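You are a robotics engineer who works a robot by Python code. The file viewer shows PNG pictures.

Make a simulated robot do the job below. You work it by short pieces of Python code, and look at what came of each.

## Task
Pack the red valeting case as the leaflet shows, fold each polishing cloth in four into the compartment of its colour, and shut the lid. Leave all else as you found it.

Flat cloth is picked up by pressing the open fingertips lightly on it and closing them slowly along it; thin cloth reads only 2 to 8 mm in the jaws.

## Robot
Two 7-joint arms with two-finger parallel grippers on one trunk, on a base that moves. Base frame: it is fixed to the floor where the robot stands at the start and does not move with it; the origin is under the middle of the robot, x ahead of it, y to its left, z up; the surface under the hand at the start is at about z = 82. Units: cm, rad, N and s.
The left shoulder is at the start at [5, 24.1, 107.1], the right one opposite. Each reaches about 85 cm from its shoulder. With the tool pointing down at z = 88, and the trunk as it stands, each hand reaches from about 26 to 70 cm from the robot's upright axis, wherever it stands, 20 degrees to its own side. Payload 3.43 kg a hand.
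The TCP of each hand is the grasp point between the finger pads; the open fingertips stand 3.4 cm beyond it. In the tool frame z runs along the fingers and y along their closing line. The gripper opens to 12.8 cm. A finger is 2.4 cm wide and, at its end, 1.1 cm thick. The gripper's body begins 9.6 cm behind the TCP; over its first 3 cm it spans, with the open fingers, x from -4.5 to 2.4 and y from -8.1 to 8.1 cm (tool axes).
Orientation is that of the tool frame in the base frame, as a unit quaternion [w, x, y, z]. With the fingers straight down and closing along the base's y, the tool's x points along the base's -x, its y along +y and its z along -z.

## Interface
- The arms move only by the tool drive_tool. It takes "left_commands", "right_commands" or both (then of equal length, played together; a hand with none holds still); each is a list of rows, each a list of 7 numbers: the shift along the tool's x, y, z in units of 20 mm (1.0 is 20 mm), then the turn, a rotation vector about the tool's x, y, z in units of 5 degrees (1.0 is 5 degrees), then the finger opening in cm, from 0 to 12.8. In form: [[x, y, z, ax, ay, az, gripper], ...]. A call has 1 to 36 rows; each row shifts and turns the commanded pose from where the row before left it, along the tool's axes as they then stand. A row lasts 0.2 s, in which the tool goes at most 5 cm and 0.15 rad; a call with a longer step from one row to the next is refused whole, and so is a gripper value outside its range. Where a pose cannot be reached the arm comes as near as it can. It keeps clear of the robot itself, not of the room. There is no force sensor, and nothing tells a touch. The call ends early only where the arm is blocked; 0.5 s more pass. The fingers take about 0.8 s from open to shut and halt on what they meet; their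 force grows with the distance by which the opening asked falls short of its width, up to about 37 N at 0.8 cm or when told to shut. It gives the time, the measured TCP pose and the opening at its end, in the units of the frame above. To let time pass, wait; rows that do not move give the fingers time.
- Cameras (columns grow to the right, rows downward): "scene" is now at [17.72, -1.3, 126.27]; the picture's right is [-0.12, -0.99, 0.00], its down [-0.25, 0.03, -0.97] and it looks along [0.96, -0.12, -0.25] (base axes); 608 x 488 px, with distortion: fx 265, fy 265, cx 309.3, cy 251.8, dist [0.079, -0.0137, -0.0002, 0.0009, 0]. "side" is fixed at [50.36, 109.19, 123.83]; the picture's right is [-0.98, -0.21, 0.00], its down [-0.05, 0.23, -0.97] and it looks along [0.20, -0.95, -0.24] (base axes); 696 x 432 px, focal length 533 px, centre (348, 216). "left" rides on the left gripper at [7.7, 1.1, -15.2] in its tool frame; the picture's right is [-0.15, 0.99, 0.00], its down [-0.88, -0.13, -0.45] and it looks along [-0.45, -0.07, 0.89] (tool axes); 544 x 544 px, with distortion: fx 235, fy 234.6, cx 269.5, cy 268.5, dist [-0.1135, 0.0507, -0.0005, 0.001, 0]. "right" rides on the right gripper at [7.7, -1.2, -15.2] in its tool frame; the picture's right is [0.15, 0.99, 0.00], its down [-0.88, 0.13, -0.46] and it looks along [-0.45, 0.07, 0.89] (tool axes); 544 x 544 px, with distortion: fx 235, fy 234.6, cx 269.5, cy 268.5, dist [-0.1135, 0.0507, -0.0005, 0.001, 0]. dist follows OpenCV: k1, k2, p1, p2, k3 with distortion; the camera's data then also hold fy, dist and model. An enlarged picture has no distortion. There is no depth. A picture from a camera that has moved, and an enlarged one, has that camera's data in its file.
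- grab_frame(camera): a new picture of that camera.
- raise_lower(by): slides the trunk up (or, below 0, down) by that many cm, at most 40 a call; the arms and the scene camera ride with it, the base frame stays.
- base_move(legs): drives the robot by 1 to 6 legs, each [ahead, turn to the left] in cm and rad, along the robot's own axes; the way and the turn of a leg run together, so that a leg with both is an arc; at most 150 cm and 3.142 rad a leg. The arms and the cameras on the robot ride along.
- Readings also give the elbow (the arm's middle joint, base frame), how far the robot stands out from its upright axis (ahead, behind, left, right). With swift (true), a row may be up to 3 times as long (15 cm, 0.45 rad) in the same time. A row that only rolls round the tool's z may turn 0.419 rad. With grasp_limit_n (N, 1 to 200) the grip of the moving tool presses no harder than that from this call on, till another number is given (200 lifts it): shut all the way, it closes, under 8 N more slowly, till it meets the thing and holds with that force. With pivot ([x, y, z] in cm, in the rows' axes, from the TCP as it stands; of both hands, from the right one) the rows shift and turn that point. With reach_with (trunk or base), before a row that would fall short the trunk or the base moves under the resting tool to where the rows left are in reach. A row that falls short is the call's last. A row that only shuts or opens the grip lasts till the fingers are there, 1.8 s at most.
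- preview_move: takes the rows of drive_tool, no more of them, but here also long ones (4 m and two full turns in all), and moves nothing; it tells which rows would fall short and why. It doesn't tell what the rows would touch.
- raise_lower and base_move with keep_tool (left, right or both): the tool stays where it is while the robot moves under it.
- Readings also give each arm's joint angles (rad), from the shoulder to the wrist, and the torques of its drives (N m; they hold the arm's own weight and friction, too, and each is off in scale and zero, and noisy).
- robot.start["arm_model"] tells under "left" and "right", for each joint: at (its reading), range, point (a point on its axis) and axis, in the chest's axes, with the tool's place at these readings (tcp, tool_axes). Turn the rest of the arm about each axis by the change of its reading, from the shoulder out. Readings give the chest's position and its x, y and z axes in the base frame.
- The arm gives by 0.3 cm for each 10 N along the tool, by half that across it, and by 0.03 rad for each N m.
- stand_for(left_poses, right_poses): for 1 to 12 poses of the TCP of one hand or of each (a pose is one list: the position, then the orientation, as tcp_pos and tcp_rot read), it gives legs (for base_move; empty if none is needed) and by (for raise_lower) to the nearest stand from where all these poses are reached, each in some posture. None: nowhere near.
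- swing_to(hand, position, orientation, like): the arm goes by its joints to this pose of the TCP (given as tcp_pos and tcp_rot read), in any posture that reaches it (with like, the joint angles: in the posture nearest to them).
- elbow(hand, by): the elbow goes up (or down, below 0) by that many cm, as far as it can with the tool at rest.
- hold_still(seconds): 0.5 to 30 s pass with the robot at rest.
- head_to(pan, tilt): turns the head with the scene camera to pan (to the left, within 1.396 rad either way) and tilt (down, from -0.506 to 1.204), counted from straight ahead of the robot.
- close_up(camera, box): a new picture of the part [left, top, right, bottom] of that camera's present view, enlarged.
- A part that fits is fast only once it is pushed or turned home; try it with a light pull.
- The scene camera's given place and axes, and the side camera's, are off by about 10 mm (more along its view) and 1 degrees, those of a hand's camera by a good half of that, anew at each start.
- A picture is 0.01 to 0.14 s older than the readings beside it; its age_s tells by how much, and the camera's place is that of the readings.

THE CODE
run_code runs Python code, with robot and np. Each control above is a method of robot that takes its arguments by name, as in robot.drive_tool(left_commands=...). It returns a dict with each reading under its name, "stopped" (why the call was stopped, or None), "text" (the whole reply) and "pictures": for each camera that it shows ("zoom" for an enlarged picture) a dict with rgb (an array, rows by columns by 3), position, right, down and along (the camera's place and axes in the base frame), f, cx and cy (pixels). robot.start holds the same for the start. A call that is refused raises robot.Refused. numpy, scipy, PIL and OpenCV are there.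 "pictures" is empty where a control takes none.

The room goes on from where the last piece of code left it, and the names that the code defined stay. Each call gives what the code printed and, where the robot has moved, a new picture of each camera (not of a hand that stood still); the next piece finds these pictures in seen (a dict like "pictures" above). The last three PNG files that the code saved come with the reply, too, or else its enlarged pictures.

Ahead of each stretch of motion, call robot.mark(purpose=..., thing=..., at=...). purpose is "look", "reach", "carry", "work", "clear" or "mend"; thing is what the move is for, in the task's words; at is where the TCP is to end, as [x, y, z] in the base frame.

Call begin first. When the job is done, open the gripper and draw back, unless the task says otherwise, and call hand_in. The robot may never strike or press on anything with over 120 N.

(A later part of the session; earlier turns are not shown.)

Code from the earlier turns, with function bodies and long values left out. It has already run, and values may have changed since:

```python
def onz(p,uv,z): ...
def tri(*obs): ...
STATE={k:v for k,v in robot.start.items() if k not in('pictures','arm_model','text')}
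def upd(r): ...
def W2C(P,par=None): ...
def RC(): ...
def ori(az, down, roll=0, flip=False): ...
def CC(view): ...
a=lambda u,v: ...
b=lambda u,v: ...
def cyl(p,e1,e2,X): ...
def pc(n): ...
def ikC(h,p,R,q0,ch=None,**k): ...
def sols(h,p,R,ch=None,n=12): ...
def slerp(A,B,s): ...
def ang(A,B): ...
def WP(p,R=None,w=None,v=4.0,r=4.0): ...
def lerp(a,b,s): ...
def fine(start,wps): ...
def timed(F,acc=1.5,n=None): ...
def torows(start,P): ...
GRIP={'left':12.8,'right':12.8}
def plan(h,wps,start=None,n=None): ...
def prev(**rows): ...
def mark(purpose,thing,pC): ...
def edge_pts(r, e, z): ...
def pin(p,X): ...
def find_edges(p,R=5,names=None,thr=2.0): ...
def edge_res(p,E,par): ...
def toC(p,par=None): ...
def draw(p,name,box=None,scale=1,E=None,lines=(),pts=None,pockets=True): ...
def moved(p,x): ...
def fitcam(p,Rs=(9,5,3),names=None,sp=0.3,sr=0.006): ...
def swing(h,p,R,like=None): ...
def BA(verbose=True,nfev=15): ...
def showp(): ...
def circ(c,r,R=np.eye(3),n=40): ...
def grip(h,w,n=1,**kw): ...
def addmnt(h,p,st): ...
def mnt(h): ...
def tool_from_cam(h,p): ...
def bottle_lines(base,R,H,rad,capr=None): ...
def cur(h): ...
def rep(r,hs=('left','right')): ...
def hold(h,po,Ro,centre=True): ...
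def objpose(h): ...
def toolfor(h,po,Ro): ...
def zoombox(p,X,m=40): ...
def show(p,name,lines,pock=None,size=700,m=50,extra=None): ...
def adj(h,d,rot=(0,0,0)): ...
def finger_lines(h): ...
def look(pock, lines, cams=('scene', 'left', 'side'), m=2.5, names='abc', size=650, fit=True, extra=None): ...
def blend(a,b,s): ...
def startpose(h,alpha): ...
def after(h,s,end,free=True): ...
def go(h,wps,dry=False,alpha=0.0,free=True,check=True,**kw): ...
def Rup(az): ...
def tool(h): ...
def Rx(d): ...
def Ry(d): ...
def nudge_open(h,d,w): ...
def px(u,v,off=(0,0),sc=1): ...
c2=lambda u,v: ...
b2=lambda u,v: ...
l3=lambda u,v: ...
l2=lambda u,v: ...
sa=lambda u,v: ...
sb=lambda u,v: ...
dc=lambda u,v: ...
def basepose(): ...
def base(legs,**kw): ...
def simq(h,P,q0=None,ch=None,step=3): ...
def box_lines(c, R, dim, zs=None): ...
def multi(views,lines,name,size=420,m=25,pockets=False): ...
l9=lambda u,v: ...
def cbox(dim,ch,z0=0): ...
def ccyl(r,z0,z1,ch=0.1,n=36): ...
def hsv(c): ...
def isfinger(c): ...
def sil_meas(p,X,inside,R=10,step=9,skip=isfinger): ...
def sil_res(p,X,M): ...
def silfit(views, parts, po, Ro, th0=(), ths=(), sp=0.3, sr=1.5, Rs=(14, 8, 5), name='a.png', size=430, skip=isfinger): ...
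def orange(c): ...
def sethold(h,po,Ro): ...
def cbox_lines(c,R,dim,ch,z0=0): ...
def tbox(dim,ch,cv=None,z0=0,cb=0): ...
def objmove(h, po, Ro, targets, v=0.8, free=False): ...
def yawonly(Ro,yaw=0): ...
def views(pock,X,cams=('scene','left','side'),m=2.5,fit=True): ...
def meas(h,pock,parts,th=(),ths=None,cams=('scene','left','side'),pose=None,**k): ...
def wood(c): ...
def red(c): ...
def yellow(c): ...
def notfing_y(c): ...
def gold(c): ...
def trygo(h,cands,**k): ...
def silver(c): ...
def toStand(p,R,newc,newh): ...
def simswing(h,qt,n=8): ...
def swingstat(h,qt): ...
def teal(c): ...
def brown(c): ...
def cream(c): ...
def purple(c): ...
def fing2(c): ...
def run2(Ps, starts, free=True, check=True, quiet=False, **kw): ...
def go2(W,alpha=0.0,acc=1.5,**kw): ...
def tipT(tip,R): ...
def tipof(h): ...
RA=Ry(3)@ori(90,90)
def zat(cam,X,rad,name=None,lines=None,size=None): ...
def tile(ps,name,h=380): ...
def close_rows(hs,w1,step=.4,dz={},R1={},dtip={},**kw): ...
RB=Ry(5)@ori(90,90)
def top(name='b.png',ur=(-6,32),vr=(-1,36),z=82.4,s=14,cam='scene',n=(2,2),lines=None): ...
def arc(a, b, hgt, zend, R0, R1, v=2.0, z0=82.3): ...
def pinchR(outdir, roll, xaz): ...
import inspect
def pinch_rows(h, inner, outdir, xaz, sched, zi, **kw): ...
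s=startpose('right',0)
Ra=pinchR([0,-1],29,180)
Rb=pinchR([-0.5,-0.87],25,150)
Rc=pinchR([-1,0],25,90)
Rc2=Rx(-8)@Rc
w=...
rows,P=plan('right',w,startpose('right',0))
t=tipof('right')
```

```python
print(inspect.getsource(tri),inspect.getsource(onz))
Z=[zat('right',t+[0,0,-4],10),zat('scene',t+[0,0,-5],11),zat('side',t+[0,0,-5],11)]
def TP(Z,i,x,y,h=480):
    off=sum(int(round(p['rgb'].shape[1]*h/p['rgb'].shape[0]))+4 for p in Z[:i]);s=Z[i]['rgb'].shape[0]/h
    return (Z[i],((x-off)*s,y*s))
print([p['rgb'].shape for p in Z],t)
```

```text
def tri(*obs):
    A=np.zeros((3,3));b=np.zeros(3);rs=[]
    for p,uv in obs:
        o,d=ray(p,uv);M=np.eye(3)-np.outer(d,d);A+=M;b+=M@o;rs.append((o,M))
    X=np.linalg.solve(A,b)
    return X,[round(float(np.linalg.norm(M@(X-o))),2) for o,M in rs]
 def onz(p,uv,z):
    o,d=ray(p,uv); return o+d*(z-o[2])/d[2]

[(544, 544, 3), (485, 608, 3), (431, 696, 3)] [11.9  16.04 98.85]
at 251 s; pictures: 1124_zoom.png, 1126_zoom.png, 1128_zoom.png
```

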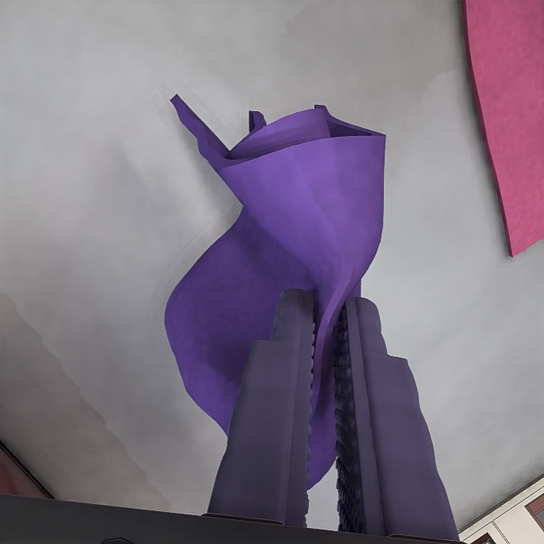

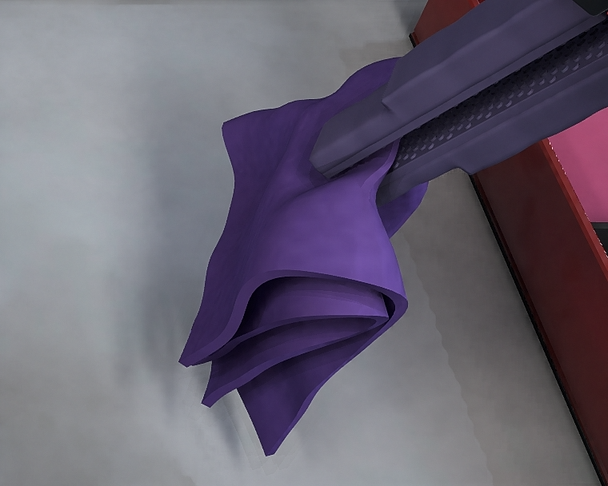

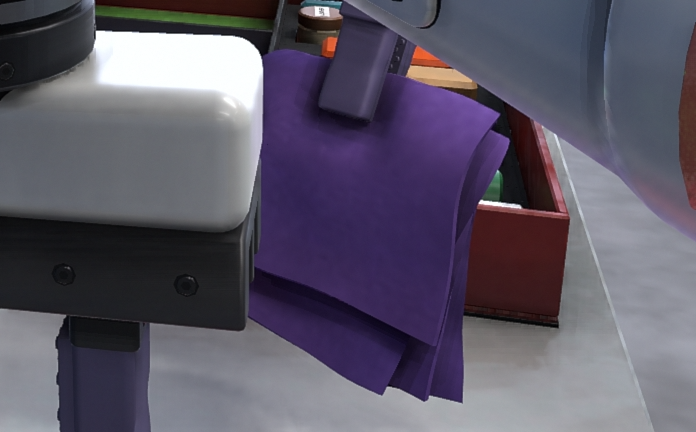

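```python
for nm,a,b,c in [('bottom',(269,455),(462,402),(176,95)),('3rd',(206,406),(427,400),(254,111)),('top',(181,363),(437,345),(319,105)),('spine top',(408,303),(498,114),(385,136))]:
    X,e=tri((Z[1],a),(Z[2],b));X2,e2=tri((Z[1],a),(Z[2],b),(Z[0],c));print(nm,X,e,X2,e2,'rel',(X-t).round(1))
```

```text
bottom [ 6.2  16.94 85.58] [0.04, 0.04] [ 6.25 17.04 85.67] [0.1, 0.09, 0.14] rel [ -5.7   0.9 -13.3]
3rd [ 7.93 19.71 86.88] [0.01, 0.01] [ 7.99 19.77 86.94] [0.09, 0.07, 0.15] rel [ -4.    3.7 -12. ]
top [ 7.93 21.55 90.64] [0.07, 0.07] [ 8.   21.5  90.61] [0.02, 0.14, 0.13] rel [-4.   5.5 -8.2]
spine top [ 5.68 15.67 99.46] [0.14, 0.14] [  5.62  17.75 101.01] [1.58, 0.82, 1.38] rel [-6.2 -0.4  0.6]
at 251 s; pictures: none, as the robot has not moved
```

```python
Rb2=pinchR([-0.8,-0.6],28,127);Rc=pinchR([-1,0],35,90)
w=[WP(tipT([16,9,104],Rb2),Rb2,v=3),WP(tipT([27,-12,104],Rc),Rc,v=3.5,r=8),WP(tipT([30.5,-28.7,103.3],Rc),Rc,v=2.5,r=3),WP(tipT([32.5,-28.7,99.5],Rc),Rc,v=1.5)]
go('right',w)
upd(robot.head_to(pan=-0.75,tilt=0.68))
t=tipof('right');print(t)
Z=[zat('right',t+[0,0,-8],13),zat('scene',t+[-3,0,-9],14)]
tile(Z,'b.png',h=560)
```

```text
t 256.0 stopped: None | chest [-29.32  32.4  117.41] head 0.6
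right [ 30.75 -28.71 102.05] z [ 0.57 -0.   -0.82] x [ 0.  1. -0.] w 0.83 err [ 0.2  -0.01 -0.24] [-0.22  0.12 -0.09] 
   q [ 1.62  1.23 -1.5   1.   -1.48  1.09 -1.82] elb [-12. -20. 118.] tq [10.2 -1.   5.8 -0.2  0.2 -0.8  0.1]
[ 32.68 -28.72  99.3 ]
at 258 s; pictures: scene, right, side, b.png
```

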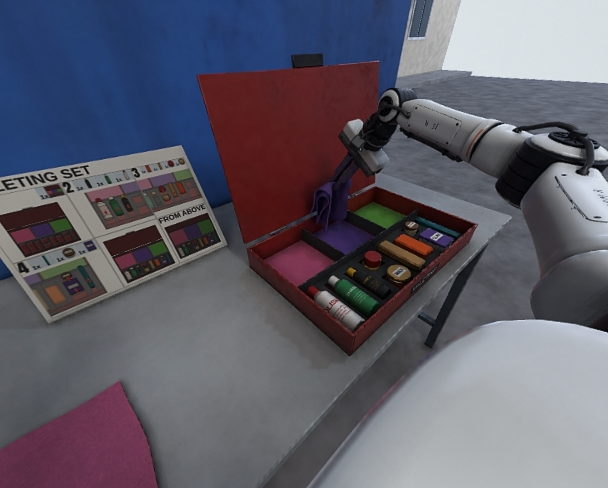

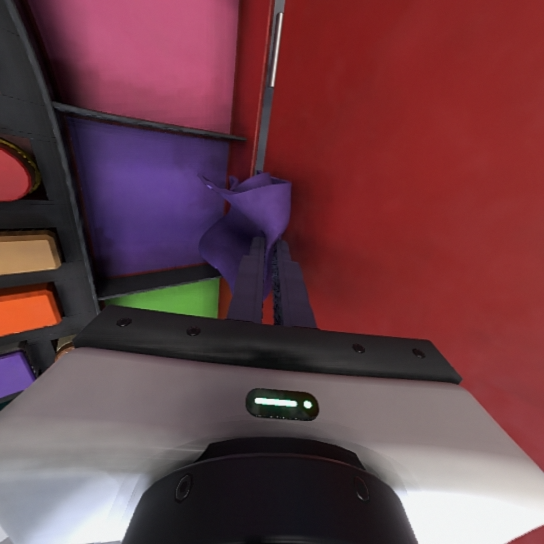

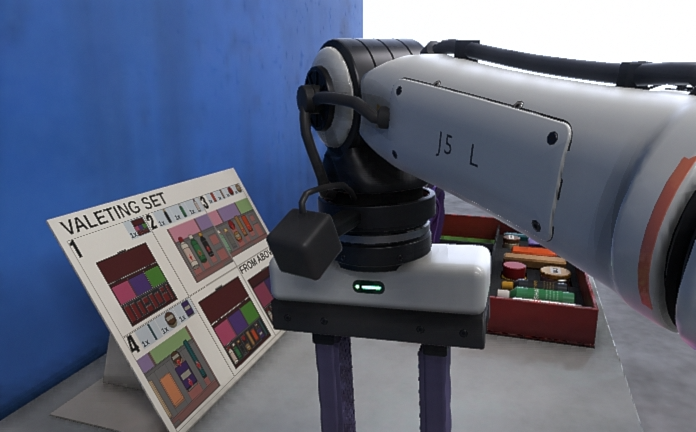

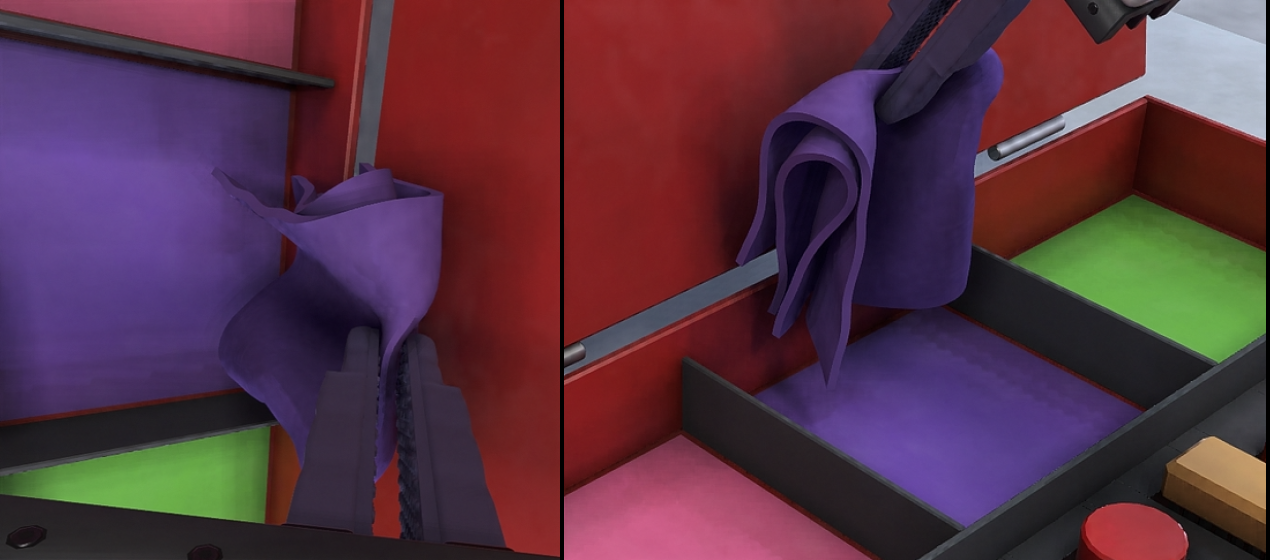

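```python
for nm,a,b in [('bottom',(215,172),(828,386)),('3rd',(297,178),(780,338)),('top',(365,165),(740,263)),('bulge',(220,350),(950,300))]:
    X,e=tri(TP(Z,0,*a,h=560),TP(Z,1,*b,h=560));print(nm,X,e,'rel',(X-t).round(1))
```

```text
bottom [ 31.3  -24.5   85.28] [0.03, 0.03] rel [ -1.4   4.2 -14. ]
3rd [ 34.99 -24.42  86.5 ] [0.22, 0.22] rel [  2.3   4.3 -12.8]
top [ 36.42 -23.04  90.74] [0.14, 0.14] rel [ 3.7  5.7 -8.6]
bulge [ 31.3  -33.63  86.46] [0.11, 0.11] rel [ -1.4  -4.9 -12.8]
at 258 s; pictures: none, as the robot has not moved
```

```python
Rd=pinchR([-1,0],28,90);Re=pinchR([-1,0],18,90)
w=[WP(tipT([33.9,-28.6,96.8],Rc),Rc,v=1.5,r=1.5),WP(tipT([28.3,-28.6,90.8],Rd),Rd,v=1.6,r=3),WP(tipT([22.6,-28.6,85.3],Re),Re,v=1.4)]
go('right',w)
t=tipof('right');print(t)
Z=[zat('right',[27,-28.7,84],11),zat('scene',[27,-28.7,85],10)]
tile(Z,'b.png',h=560)
p=top('a.png',ur=(15,39),vr=(-41,-17),z=83.5,s=24,cam='right')
```

```text
t 260.5 stopped: None | chest [-29.34  32.43 117.41] head 0.6
right [ 21.92 -28.55  88.57] z [ 0.31  0.   -0.95] x [-0.  1.  0.] w 0.82 err [0.37 0.05 0.04] [ 0.21 -0.2   0.13] 
   q [ 1.41  1.32 -1.58  1.12 -1.46  1.09 -1.79] elb [-14. -21. 116.] tq [ 7.4  1.4  4.5 -1.3 -0.1  0.1 -0.1]
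[ 22.98 -28.54  85.34]
at 261 s; pictures: scene, right, side, b.png, a.png
```

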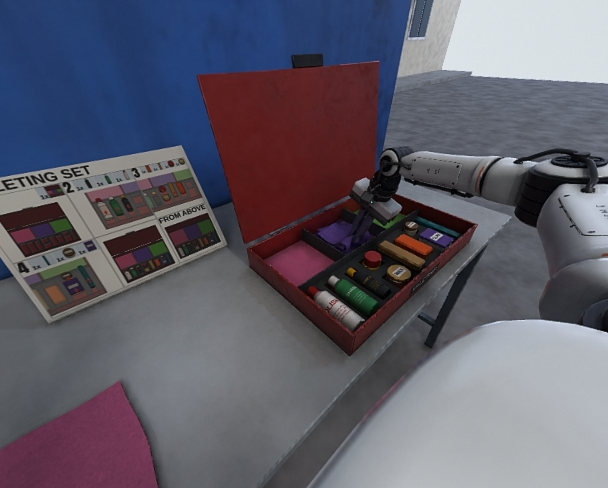

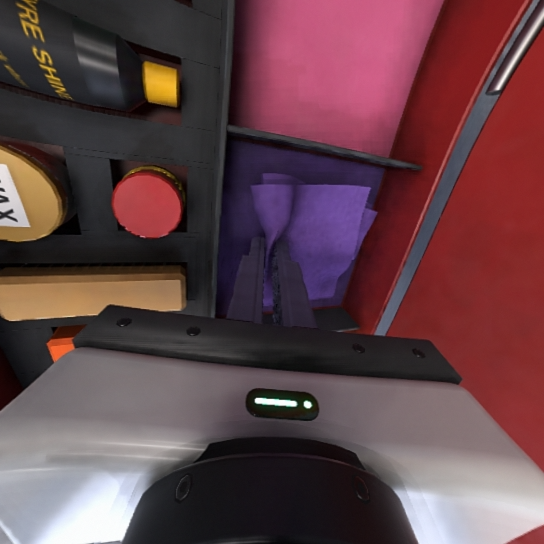

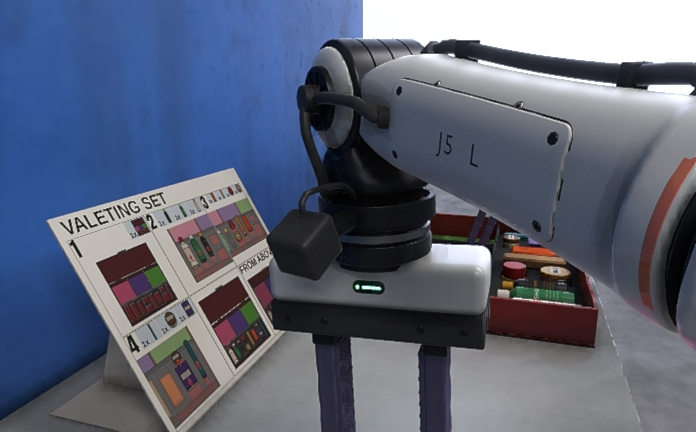

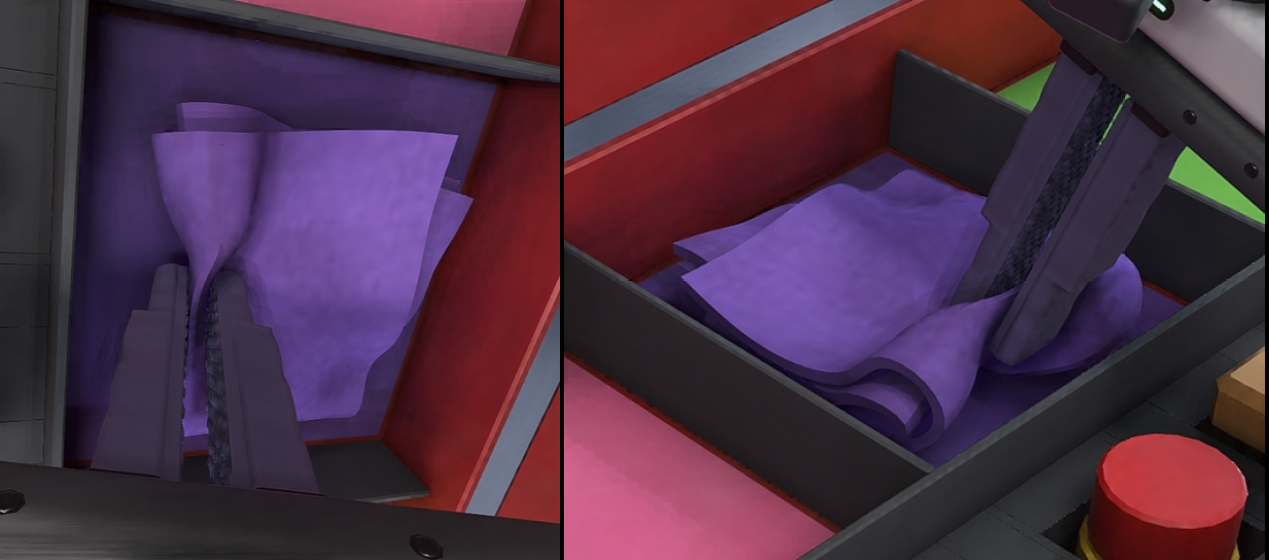

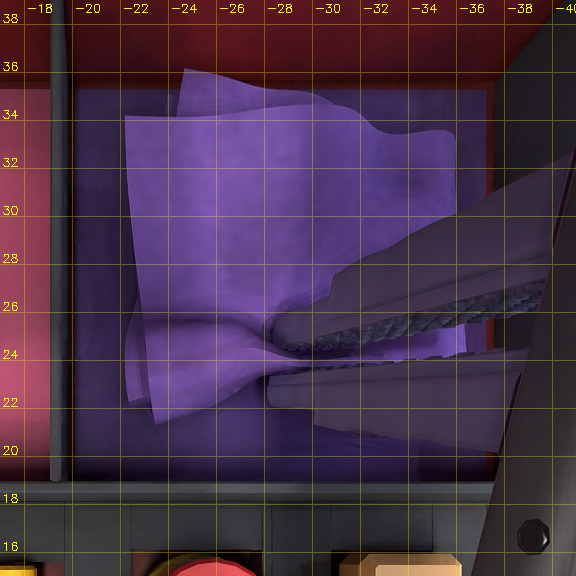

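```python
Rf=pinchR([-1,0],10,90)
mark('clear','purple cloth',[21,-27,96])
go('right',[WP(tipT([21.9,-28.6,85.2],Rf),Rf,w=3.2,v=0.6,r=0.3),WP(tipT([22.0,-28.3,90.5],Rf),Rf,w=3.6,v=2)])
Z=[zat('right',[27,-28.7,84],11),zat('scene',[27,-28.7,85],10)]
tile(Z,'b.png',h=560)
p=top('a.png',ur=(15,39),vr=(-41,-17),z=84.3,s=24,cam='right')
```

```text
t 263.2 stopped: None | chest [-29.27  32.37 117.18] head 0.6
right [ 21.43 -28.29  93.86] z [ 0.17 -0.   -0.99] x [-0.  1. -0.] w 3.49 err [0.02 0.01 0.01] [-0.11  0.37  0.01] 
   q [ 1.6   1.23 -1.63  1.01 -1.51  1.39 -1.78] elb [-11. -20. 118.] tq [ 9.3 -2.1  5.5 -0.8  0.  -0.2 -0.1]
at 263 s; pictures: scene, right, side, b.png, a.png
```

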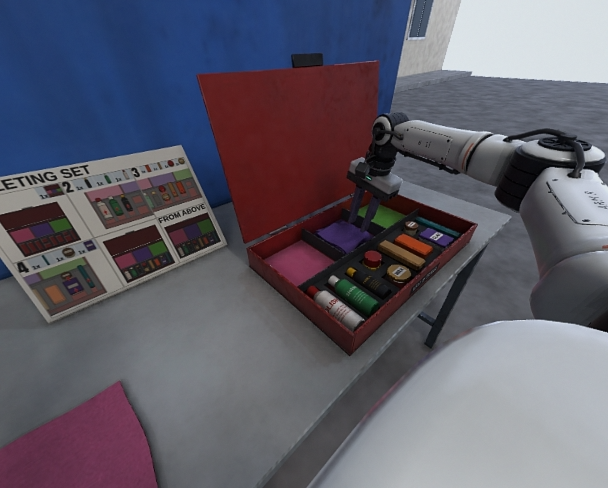

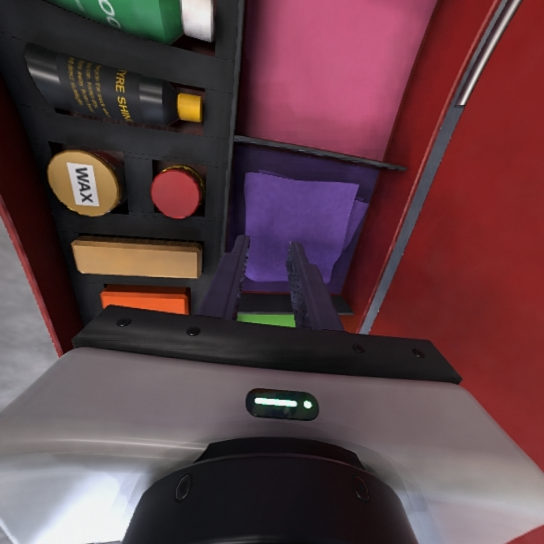

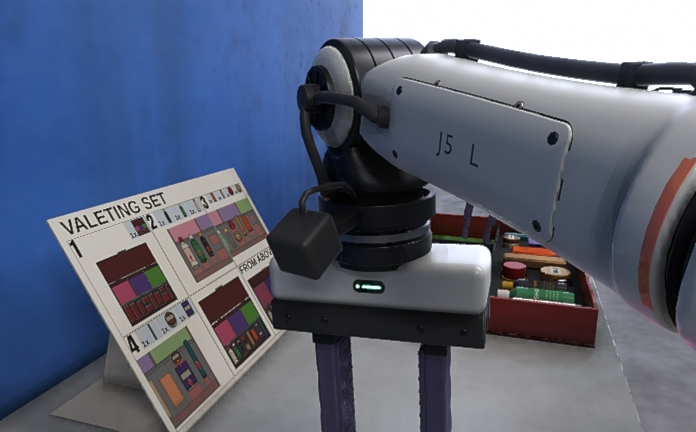

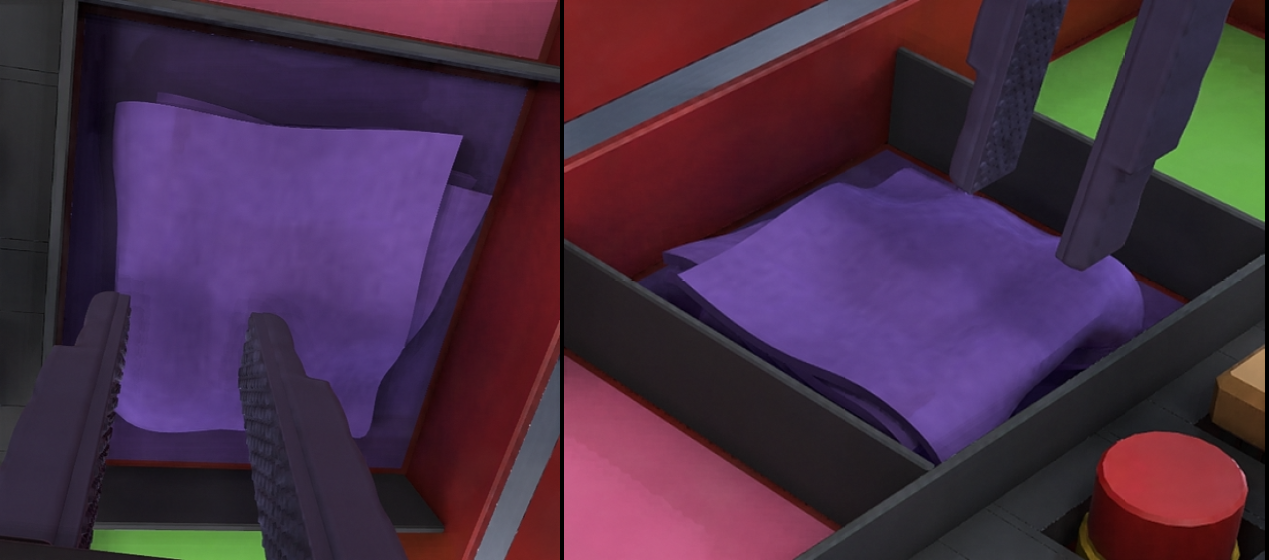

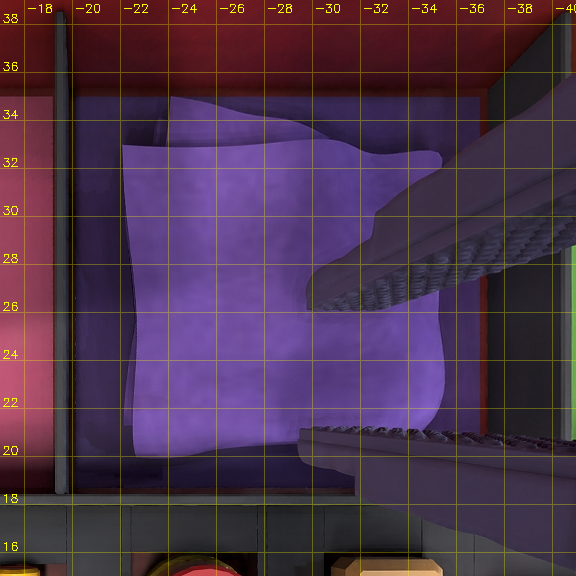

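```python
mark('look','pink cloth',tool('right')[0])
upd(robot.head_to(pan=0.2,tilt=0.85))
p=top('a.png',ur=(-5,33),vr=(30,68),z=82.4,s=18)
p=top('b.png',ur=(-5,33),vr=(30,68),z=82.4,s=18,cam='left')
print(RA,RB,tool('left'),GRIP)
```

```text
[[ 0.    1.   -0.05]
 [ 1.   -0.    0.  ]
 [ 0.   -0.05 -1.  ]] [[ 0.    1.   -0.09]
 [ 1.   -0.    0.  ]
 [ 0.   -0.09 -1.  ]] (array([20.23, 57.23, 99.42]), array([[-0.  ,  1.  , -0.05],
       [ 1.  ,  0.  , -0.  ],
       [-0.  , -0.05, -1.  ]])) {'left': np.float64(4.8), 'right': np.float64(3.6)}
at 265 s; pictures: scene, side, a.png, b.png
```

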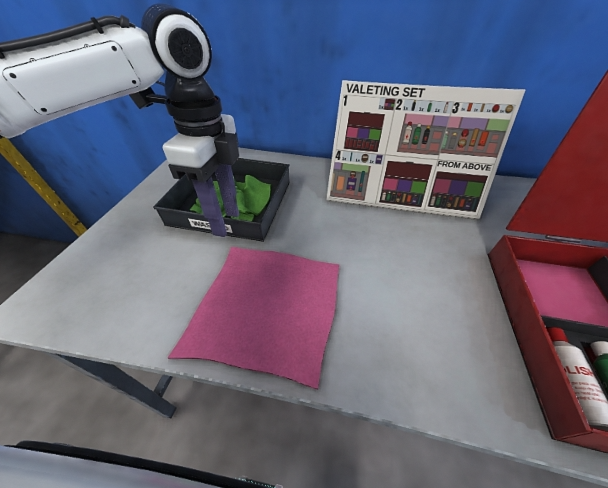

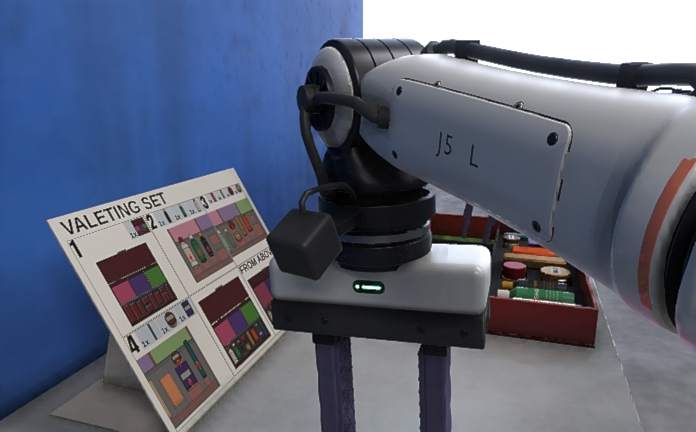

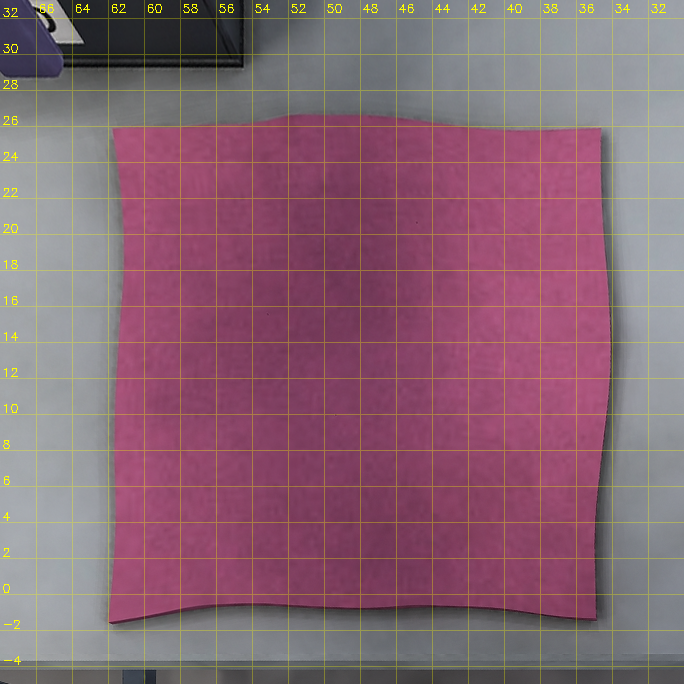

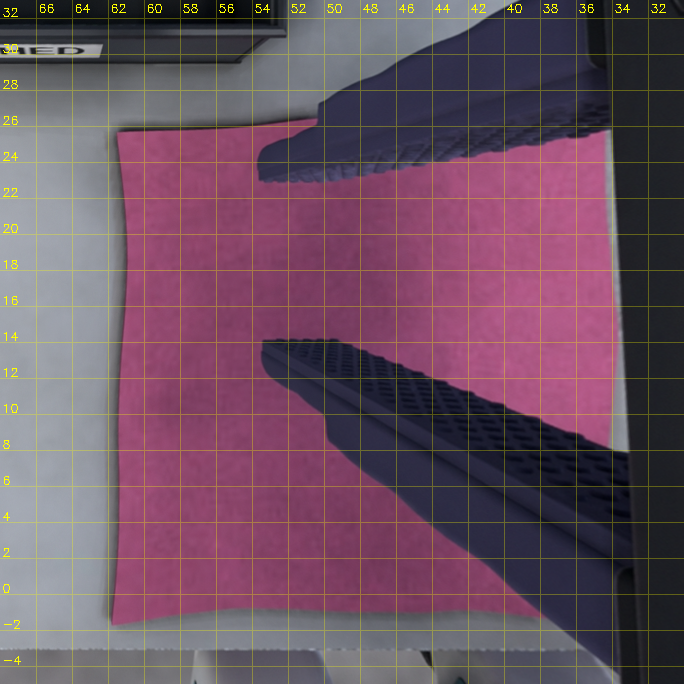

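```python
WR=[WP(tipT([22,-25,94.5],Rf),Rf,v=3.5,r=3),WP(tipT([22,5,94.5],RA),RA,w=4.8,v=4.5,r=8),WP(tipT([23.6,36.5,89],RA),RA,v=4.5,r=4),WP(tipT([23.6,37.7,84.3],RA),RA,v=2)]
WL=[WP(tipT([23.7,58.5,89],RA),RA,v=4.5,r=4),WP(tipT([23.75,58.6,84.3],RA),RA,v=2)]
go2({'right':WR,'left':WL},check='only')
q,e,el=ikC('right',tipT([23.6,37.7,82],RB),RB,np.array(STATE['right_joint angles']),null=0.03);print(q,e,W2C(el))
```

```text
19 rows ok
[ 1.44 -0.17 -1.66  0.71 -1.53  1.48 -0.68] 2.5830596165579354e-05 [  5.87  15.73 113.17]
at 265 s; pictures: scene, side
```

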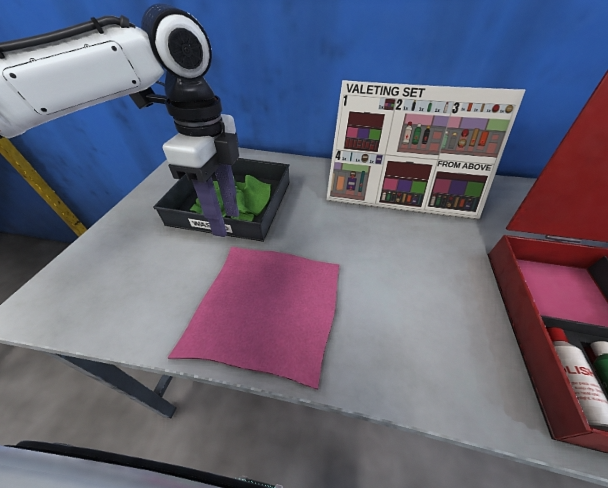

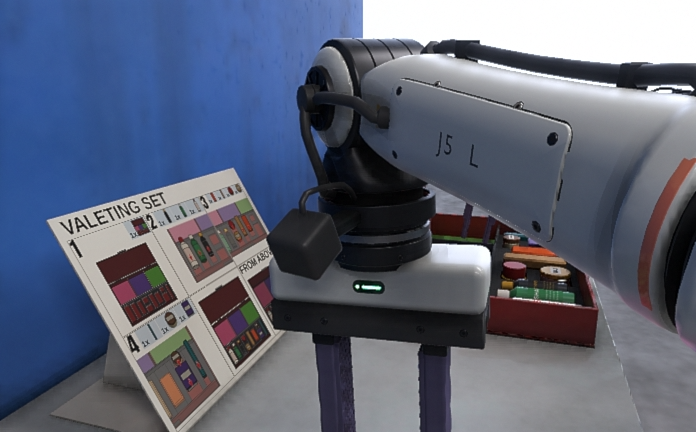

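```python
mark('reach','pink cloth',[23.8,37.7,85.4])
go2({'right':WR,'left':WL})
p=top('a.png',ur=(17,32),vr=(31,45),z=82.4,s=36,cam='right')
p=top('b.png',ur=(17,32),vr=(52,66),z=82.4,s=36,cam='left')
print(tipof('right'),tipof('left'))
```

```text
t 268.9 stopped: None | chest [-29.27  32.38 117.24] head 0.6
right [23.69 37.87 87.6 ] z [-0.05  0.01 -1.  ] x [0. 1. 0.] w 4.74 err [-0.09  0.17 -0.1 ] [ 0.28  0.01 -0.15] 
   q [ 1.5  -0.12 -1.67  0.83 -1.52  1.48 -0.61] elb [  7.  14. 115.] tq [15.3 -1.6  4.1 -0.5 -0.1 -0.2 -0.1]
left [24.09 58.54 87.64] z [-0.05 -0.   -1.  ] x [-0.  1. -0.] w 4.9 err [ 0.16 -0.06 -0.05] [-0.08 -0.03  0.17] 
   q [ 1.42  0.69 -1.51  1.35  1.5  -1.54 -0.93] elb [ -0.  75. 113.] tq [19.6  0.2  6.8  0.5 -0.  -0.   0. ]
[23.51 37.88 84.2 ] [23.91 58.54 84.25]
at 269 s; pictures: scene, right, left, side, a.png, b.png
```

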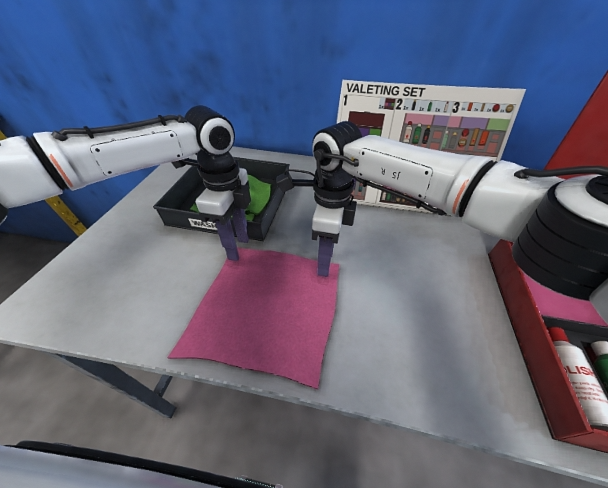

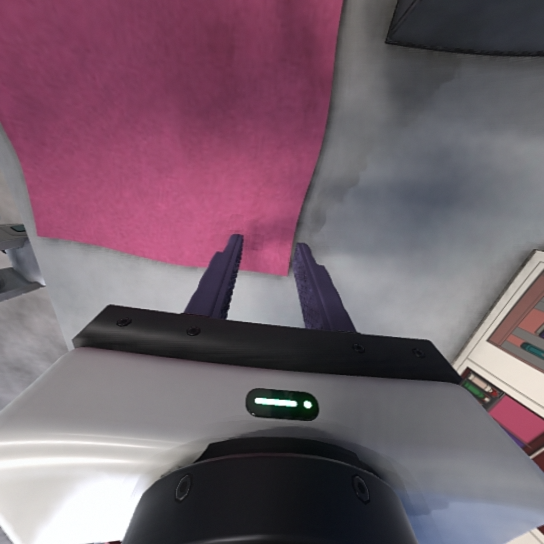

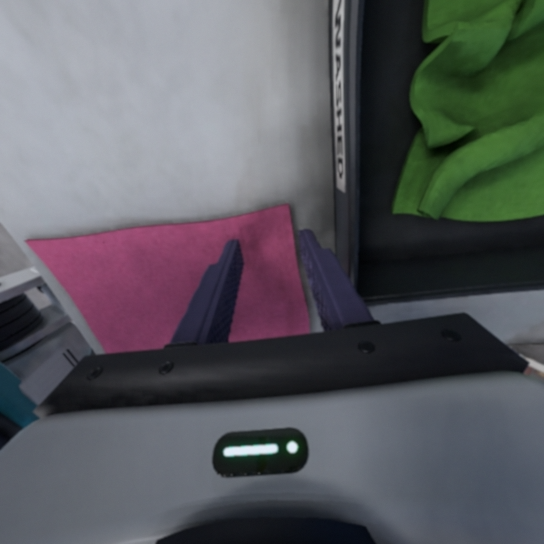

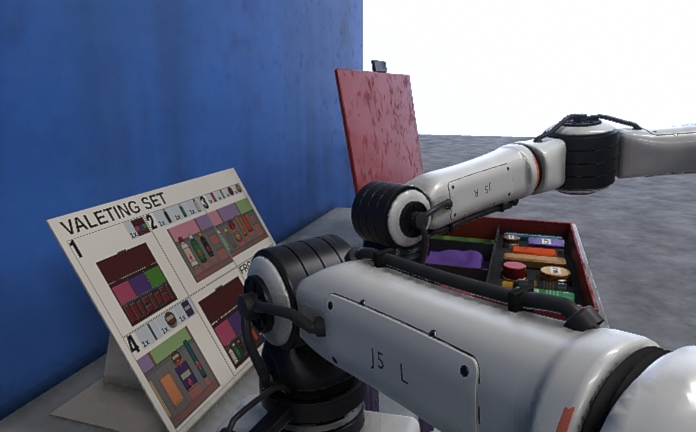

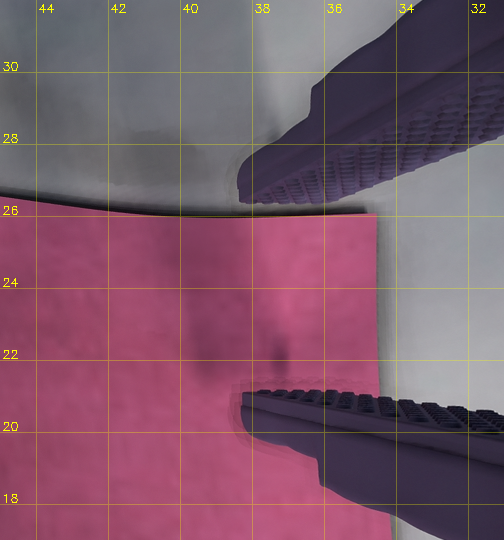

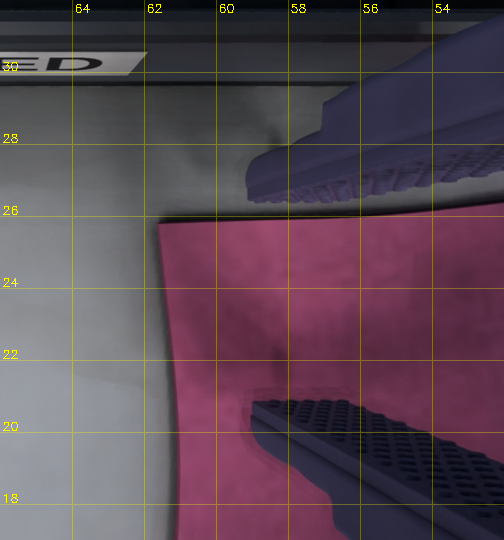

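```python
def both_pinch(C,Rs,zs=82.0,ws=(4.4,4.0,3.6,3.2,2.8,2.4,2.0,1.6,1.2,0.7,0)):
    pass
mark('work','pink cloth',[24.2,37.7,85.4])
UC={'right':(24.05,37.65),'left':(23.8,58.6)}
go2({h:[WP(tipT([*UC[h],82.0],RA),RA,w=4.8,v=1.2)] for h in UC},free=False)
ws=[4.4,4.0,3.6,3.2,2.8,2.4,2.0,1.5,1.0,0.5,0]
Ps={h:[(tipT([*UC[h],82.0],Ry(3+2*(i+1)/len(ws))@ori(90,90)),Ry(3+2*(i+1)/len(ws))@ori(90,90),w) for i,w in enumerate(ws)] for h in UC}
r=run2(Ps,{h:startpose(h,0) for h in UC},free=False,check=False)
p=top('a.png',ur=(-5,33),vr=(30,68),z=82.4,s=16)
tile([zat('right',[24,38,83],6),zat('left',[24,58.6,83],6)],'b.png',h=480)
```

```text
t 269.9 stopped: None | chest [-29.36  32.3  117.27] head 0.6
right [24.17 37.79 85.67] z [-0.05  0.   -1.  ] x [0. 1. 0.] w 4.73 err [-0.06  0.14  0.27] [ 0.25  0.04 -0.14] 
   q [ 1.46 -0.14 -1.69  0.77 -1.53  1.45 -0.65] elb [  6.  15. 114.] tq [13.9 -2.   3.6 -0.5 -0.1 -0.3 -0.1]
left [24.01 58.65 85.68] z [-0.05 -0.   -1.  ] x [-0.  1. -0.] w 4.9 err [0.03 0.05 0.28] [-0.13  0.04  0.08] 
   q [ 1.38  0.68 -1.52  1.32  1.48 -1.51 -0.94] elb [  0.  75. 112.] tq [16.8 -0.1  5.6  1.  -0.   0.1  0. ]
t 272.4 stopped: None | chest [-29.38  32.3  117.26] head 0.6
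right [24.29 37.63 85.65] z [-0.08  0.   -1.  ] x [-0.  1.  0.] w 0.66 err [-0.06 -0.02  0.27] [ 0.04 -0.15  0.08] 
   q [ 1.45 -0.18 -1.68  0.68 -1.51  1.48 -0.7 ] elb [  6.  16. 113.] tq [13.7 -1.7  2.9 -0.2  0.  -0.2 -0.1]
left [24.09 58.53 85.69] z [-0.08  0.   -1.  ] x [0. 1. 0.] w 0.8 err [-0.   -0.07  0.3 ] [ 0.05 -0.3  -0.05] 
   q [ 1.38  0.65 -1.52  1.28  1.49 -1.53 -0.96] elb [  1.  74. 112.] tq [15.4 -0.5  4.4 -0.  -0.   0.2  0. ]
at 272 s; pictures: scene, right, left, side, a.png, b.png
```

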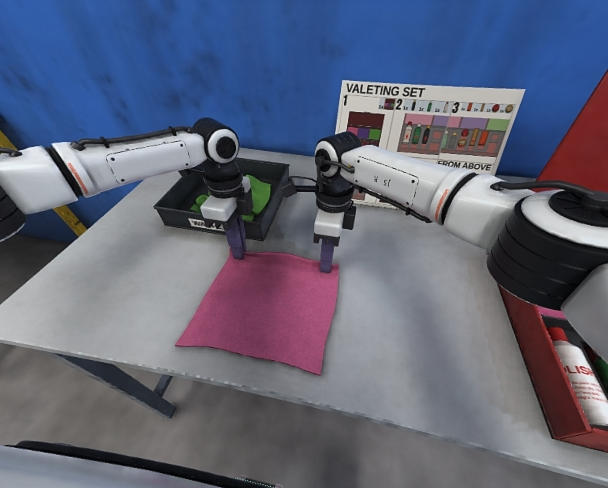

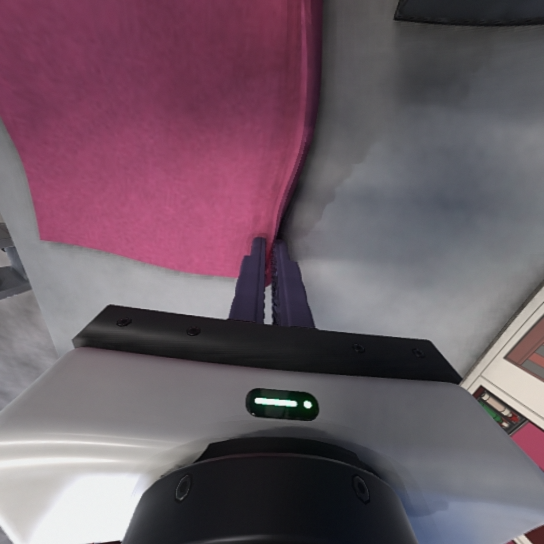

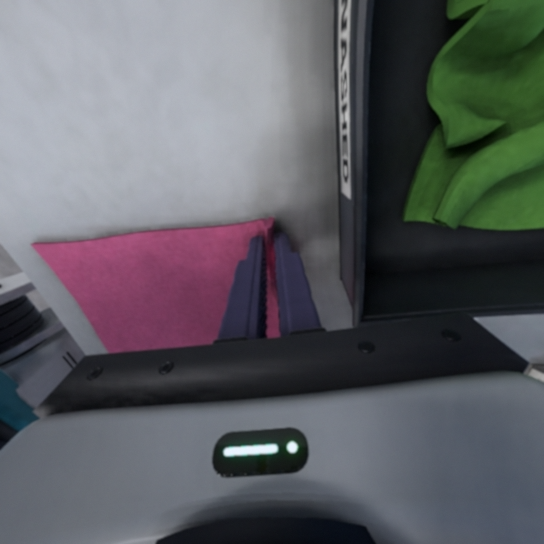

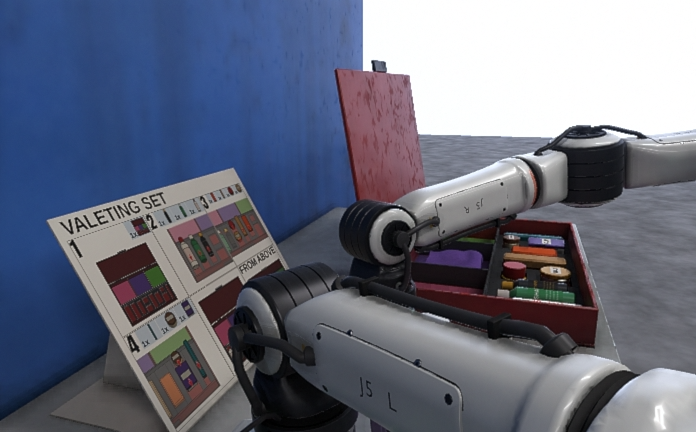

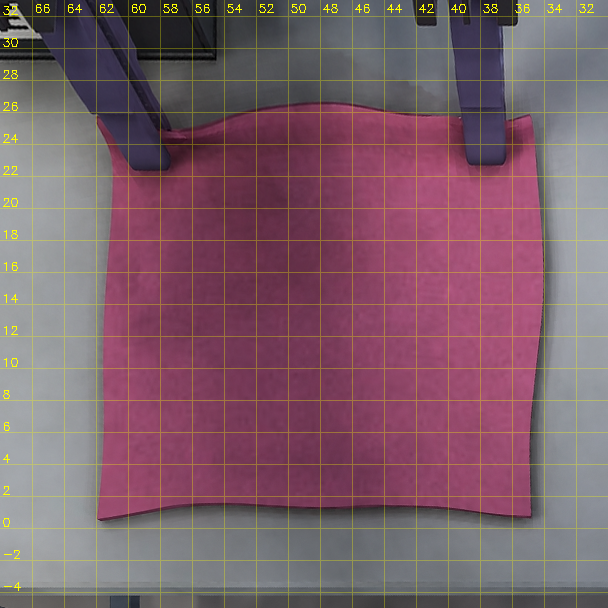

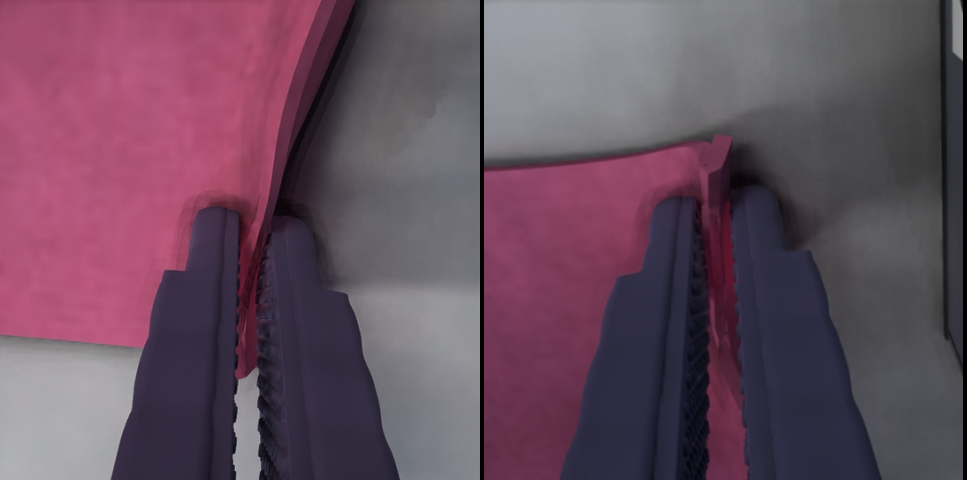

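```python
tile([zat('scene',[24,37,83.3],4),zat('scene',[24,59,83.3],4)],'a.png',h=480)
tile([zat('right',[24,39,83.3],3),zat('left',[24,60,83.3],3)],'b.png',h=540)
```

```text
at 272 s; pictures: a.png, b.png
```

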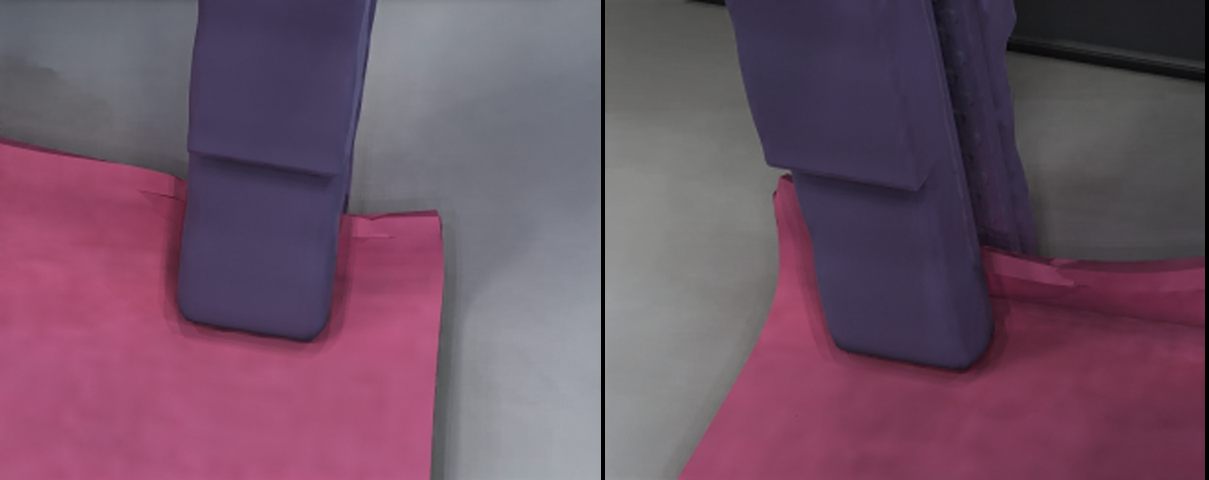

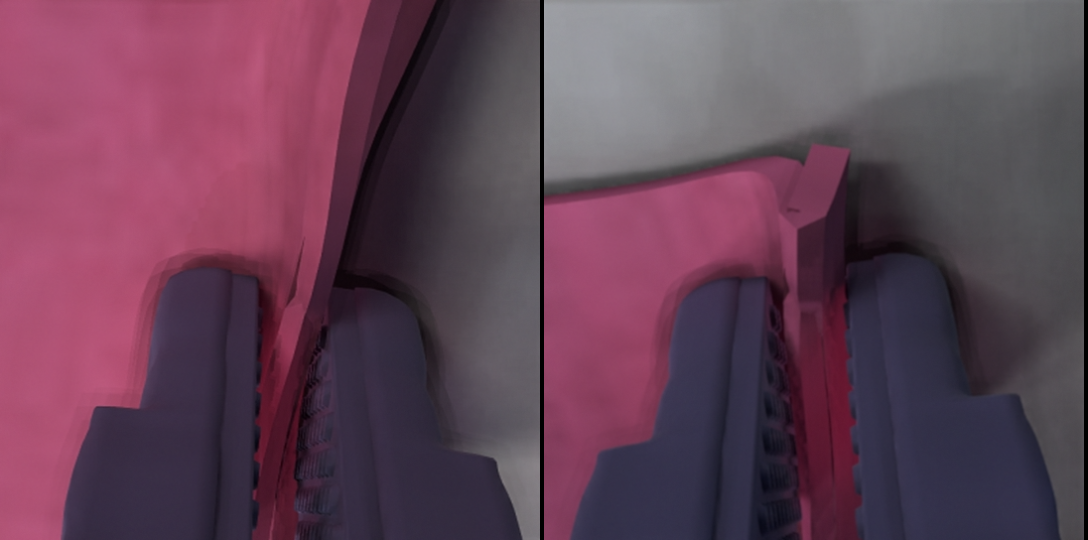

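```python
RE=Ry(-13)@ori(90,90)
W={'right':arc([24.05,37.65],[4.7,37.85],8.2,83.7,RB,RE),'left':arc([23.8,58.6],[4.6,58.8],8.2,83.7,RB,RE)}
mark('work','pink cloth',[3.9,37.85,87])
go2(W)
p=top('a.png',ur=(-5,22),vr=(30,68),z=82.6,s=18)
tile([zat('right',[5,38,83],6),zat('left',[5,58.6,83],6)],'b.png',h=480)
```

```text
t 275.8 stopped: None | chest [-29.33  32.37 117.17] head 0.6
right [ 3.88 37.82 87.02] z [ 0.22  0.   -0.97] x [0. 1. 0.] w 0.58 err [-0.05 -0.03  0.  ] [ 0.05  0.01 -0.13] 
   q [ 1.59  0.02 -1.83  1.94 -1.86  1.41  0.41] elb [  7.  10. 117.] tq [10.6 -1.1  5.8 -0.3 -0.2  0.1 -0. ]
left [ 3.78 58.96 87.  ] z [ 0.22  0.   -0.97] x [-0.  1.  0.] w 0.62 err [-0.06  0.16 -0.01] [0.   0.02 0.01] 
   q [ 1.26  1.27 -1.57  2.45  1.07 -1.37 -0.36] elb [-15.  86. 114.] tq [ 9.3  1.4  5.6  1.3 -0.3 -0.  -0.1]
at 276 s; pictures: scene, right, left, side, a.png, b.png
```

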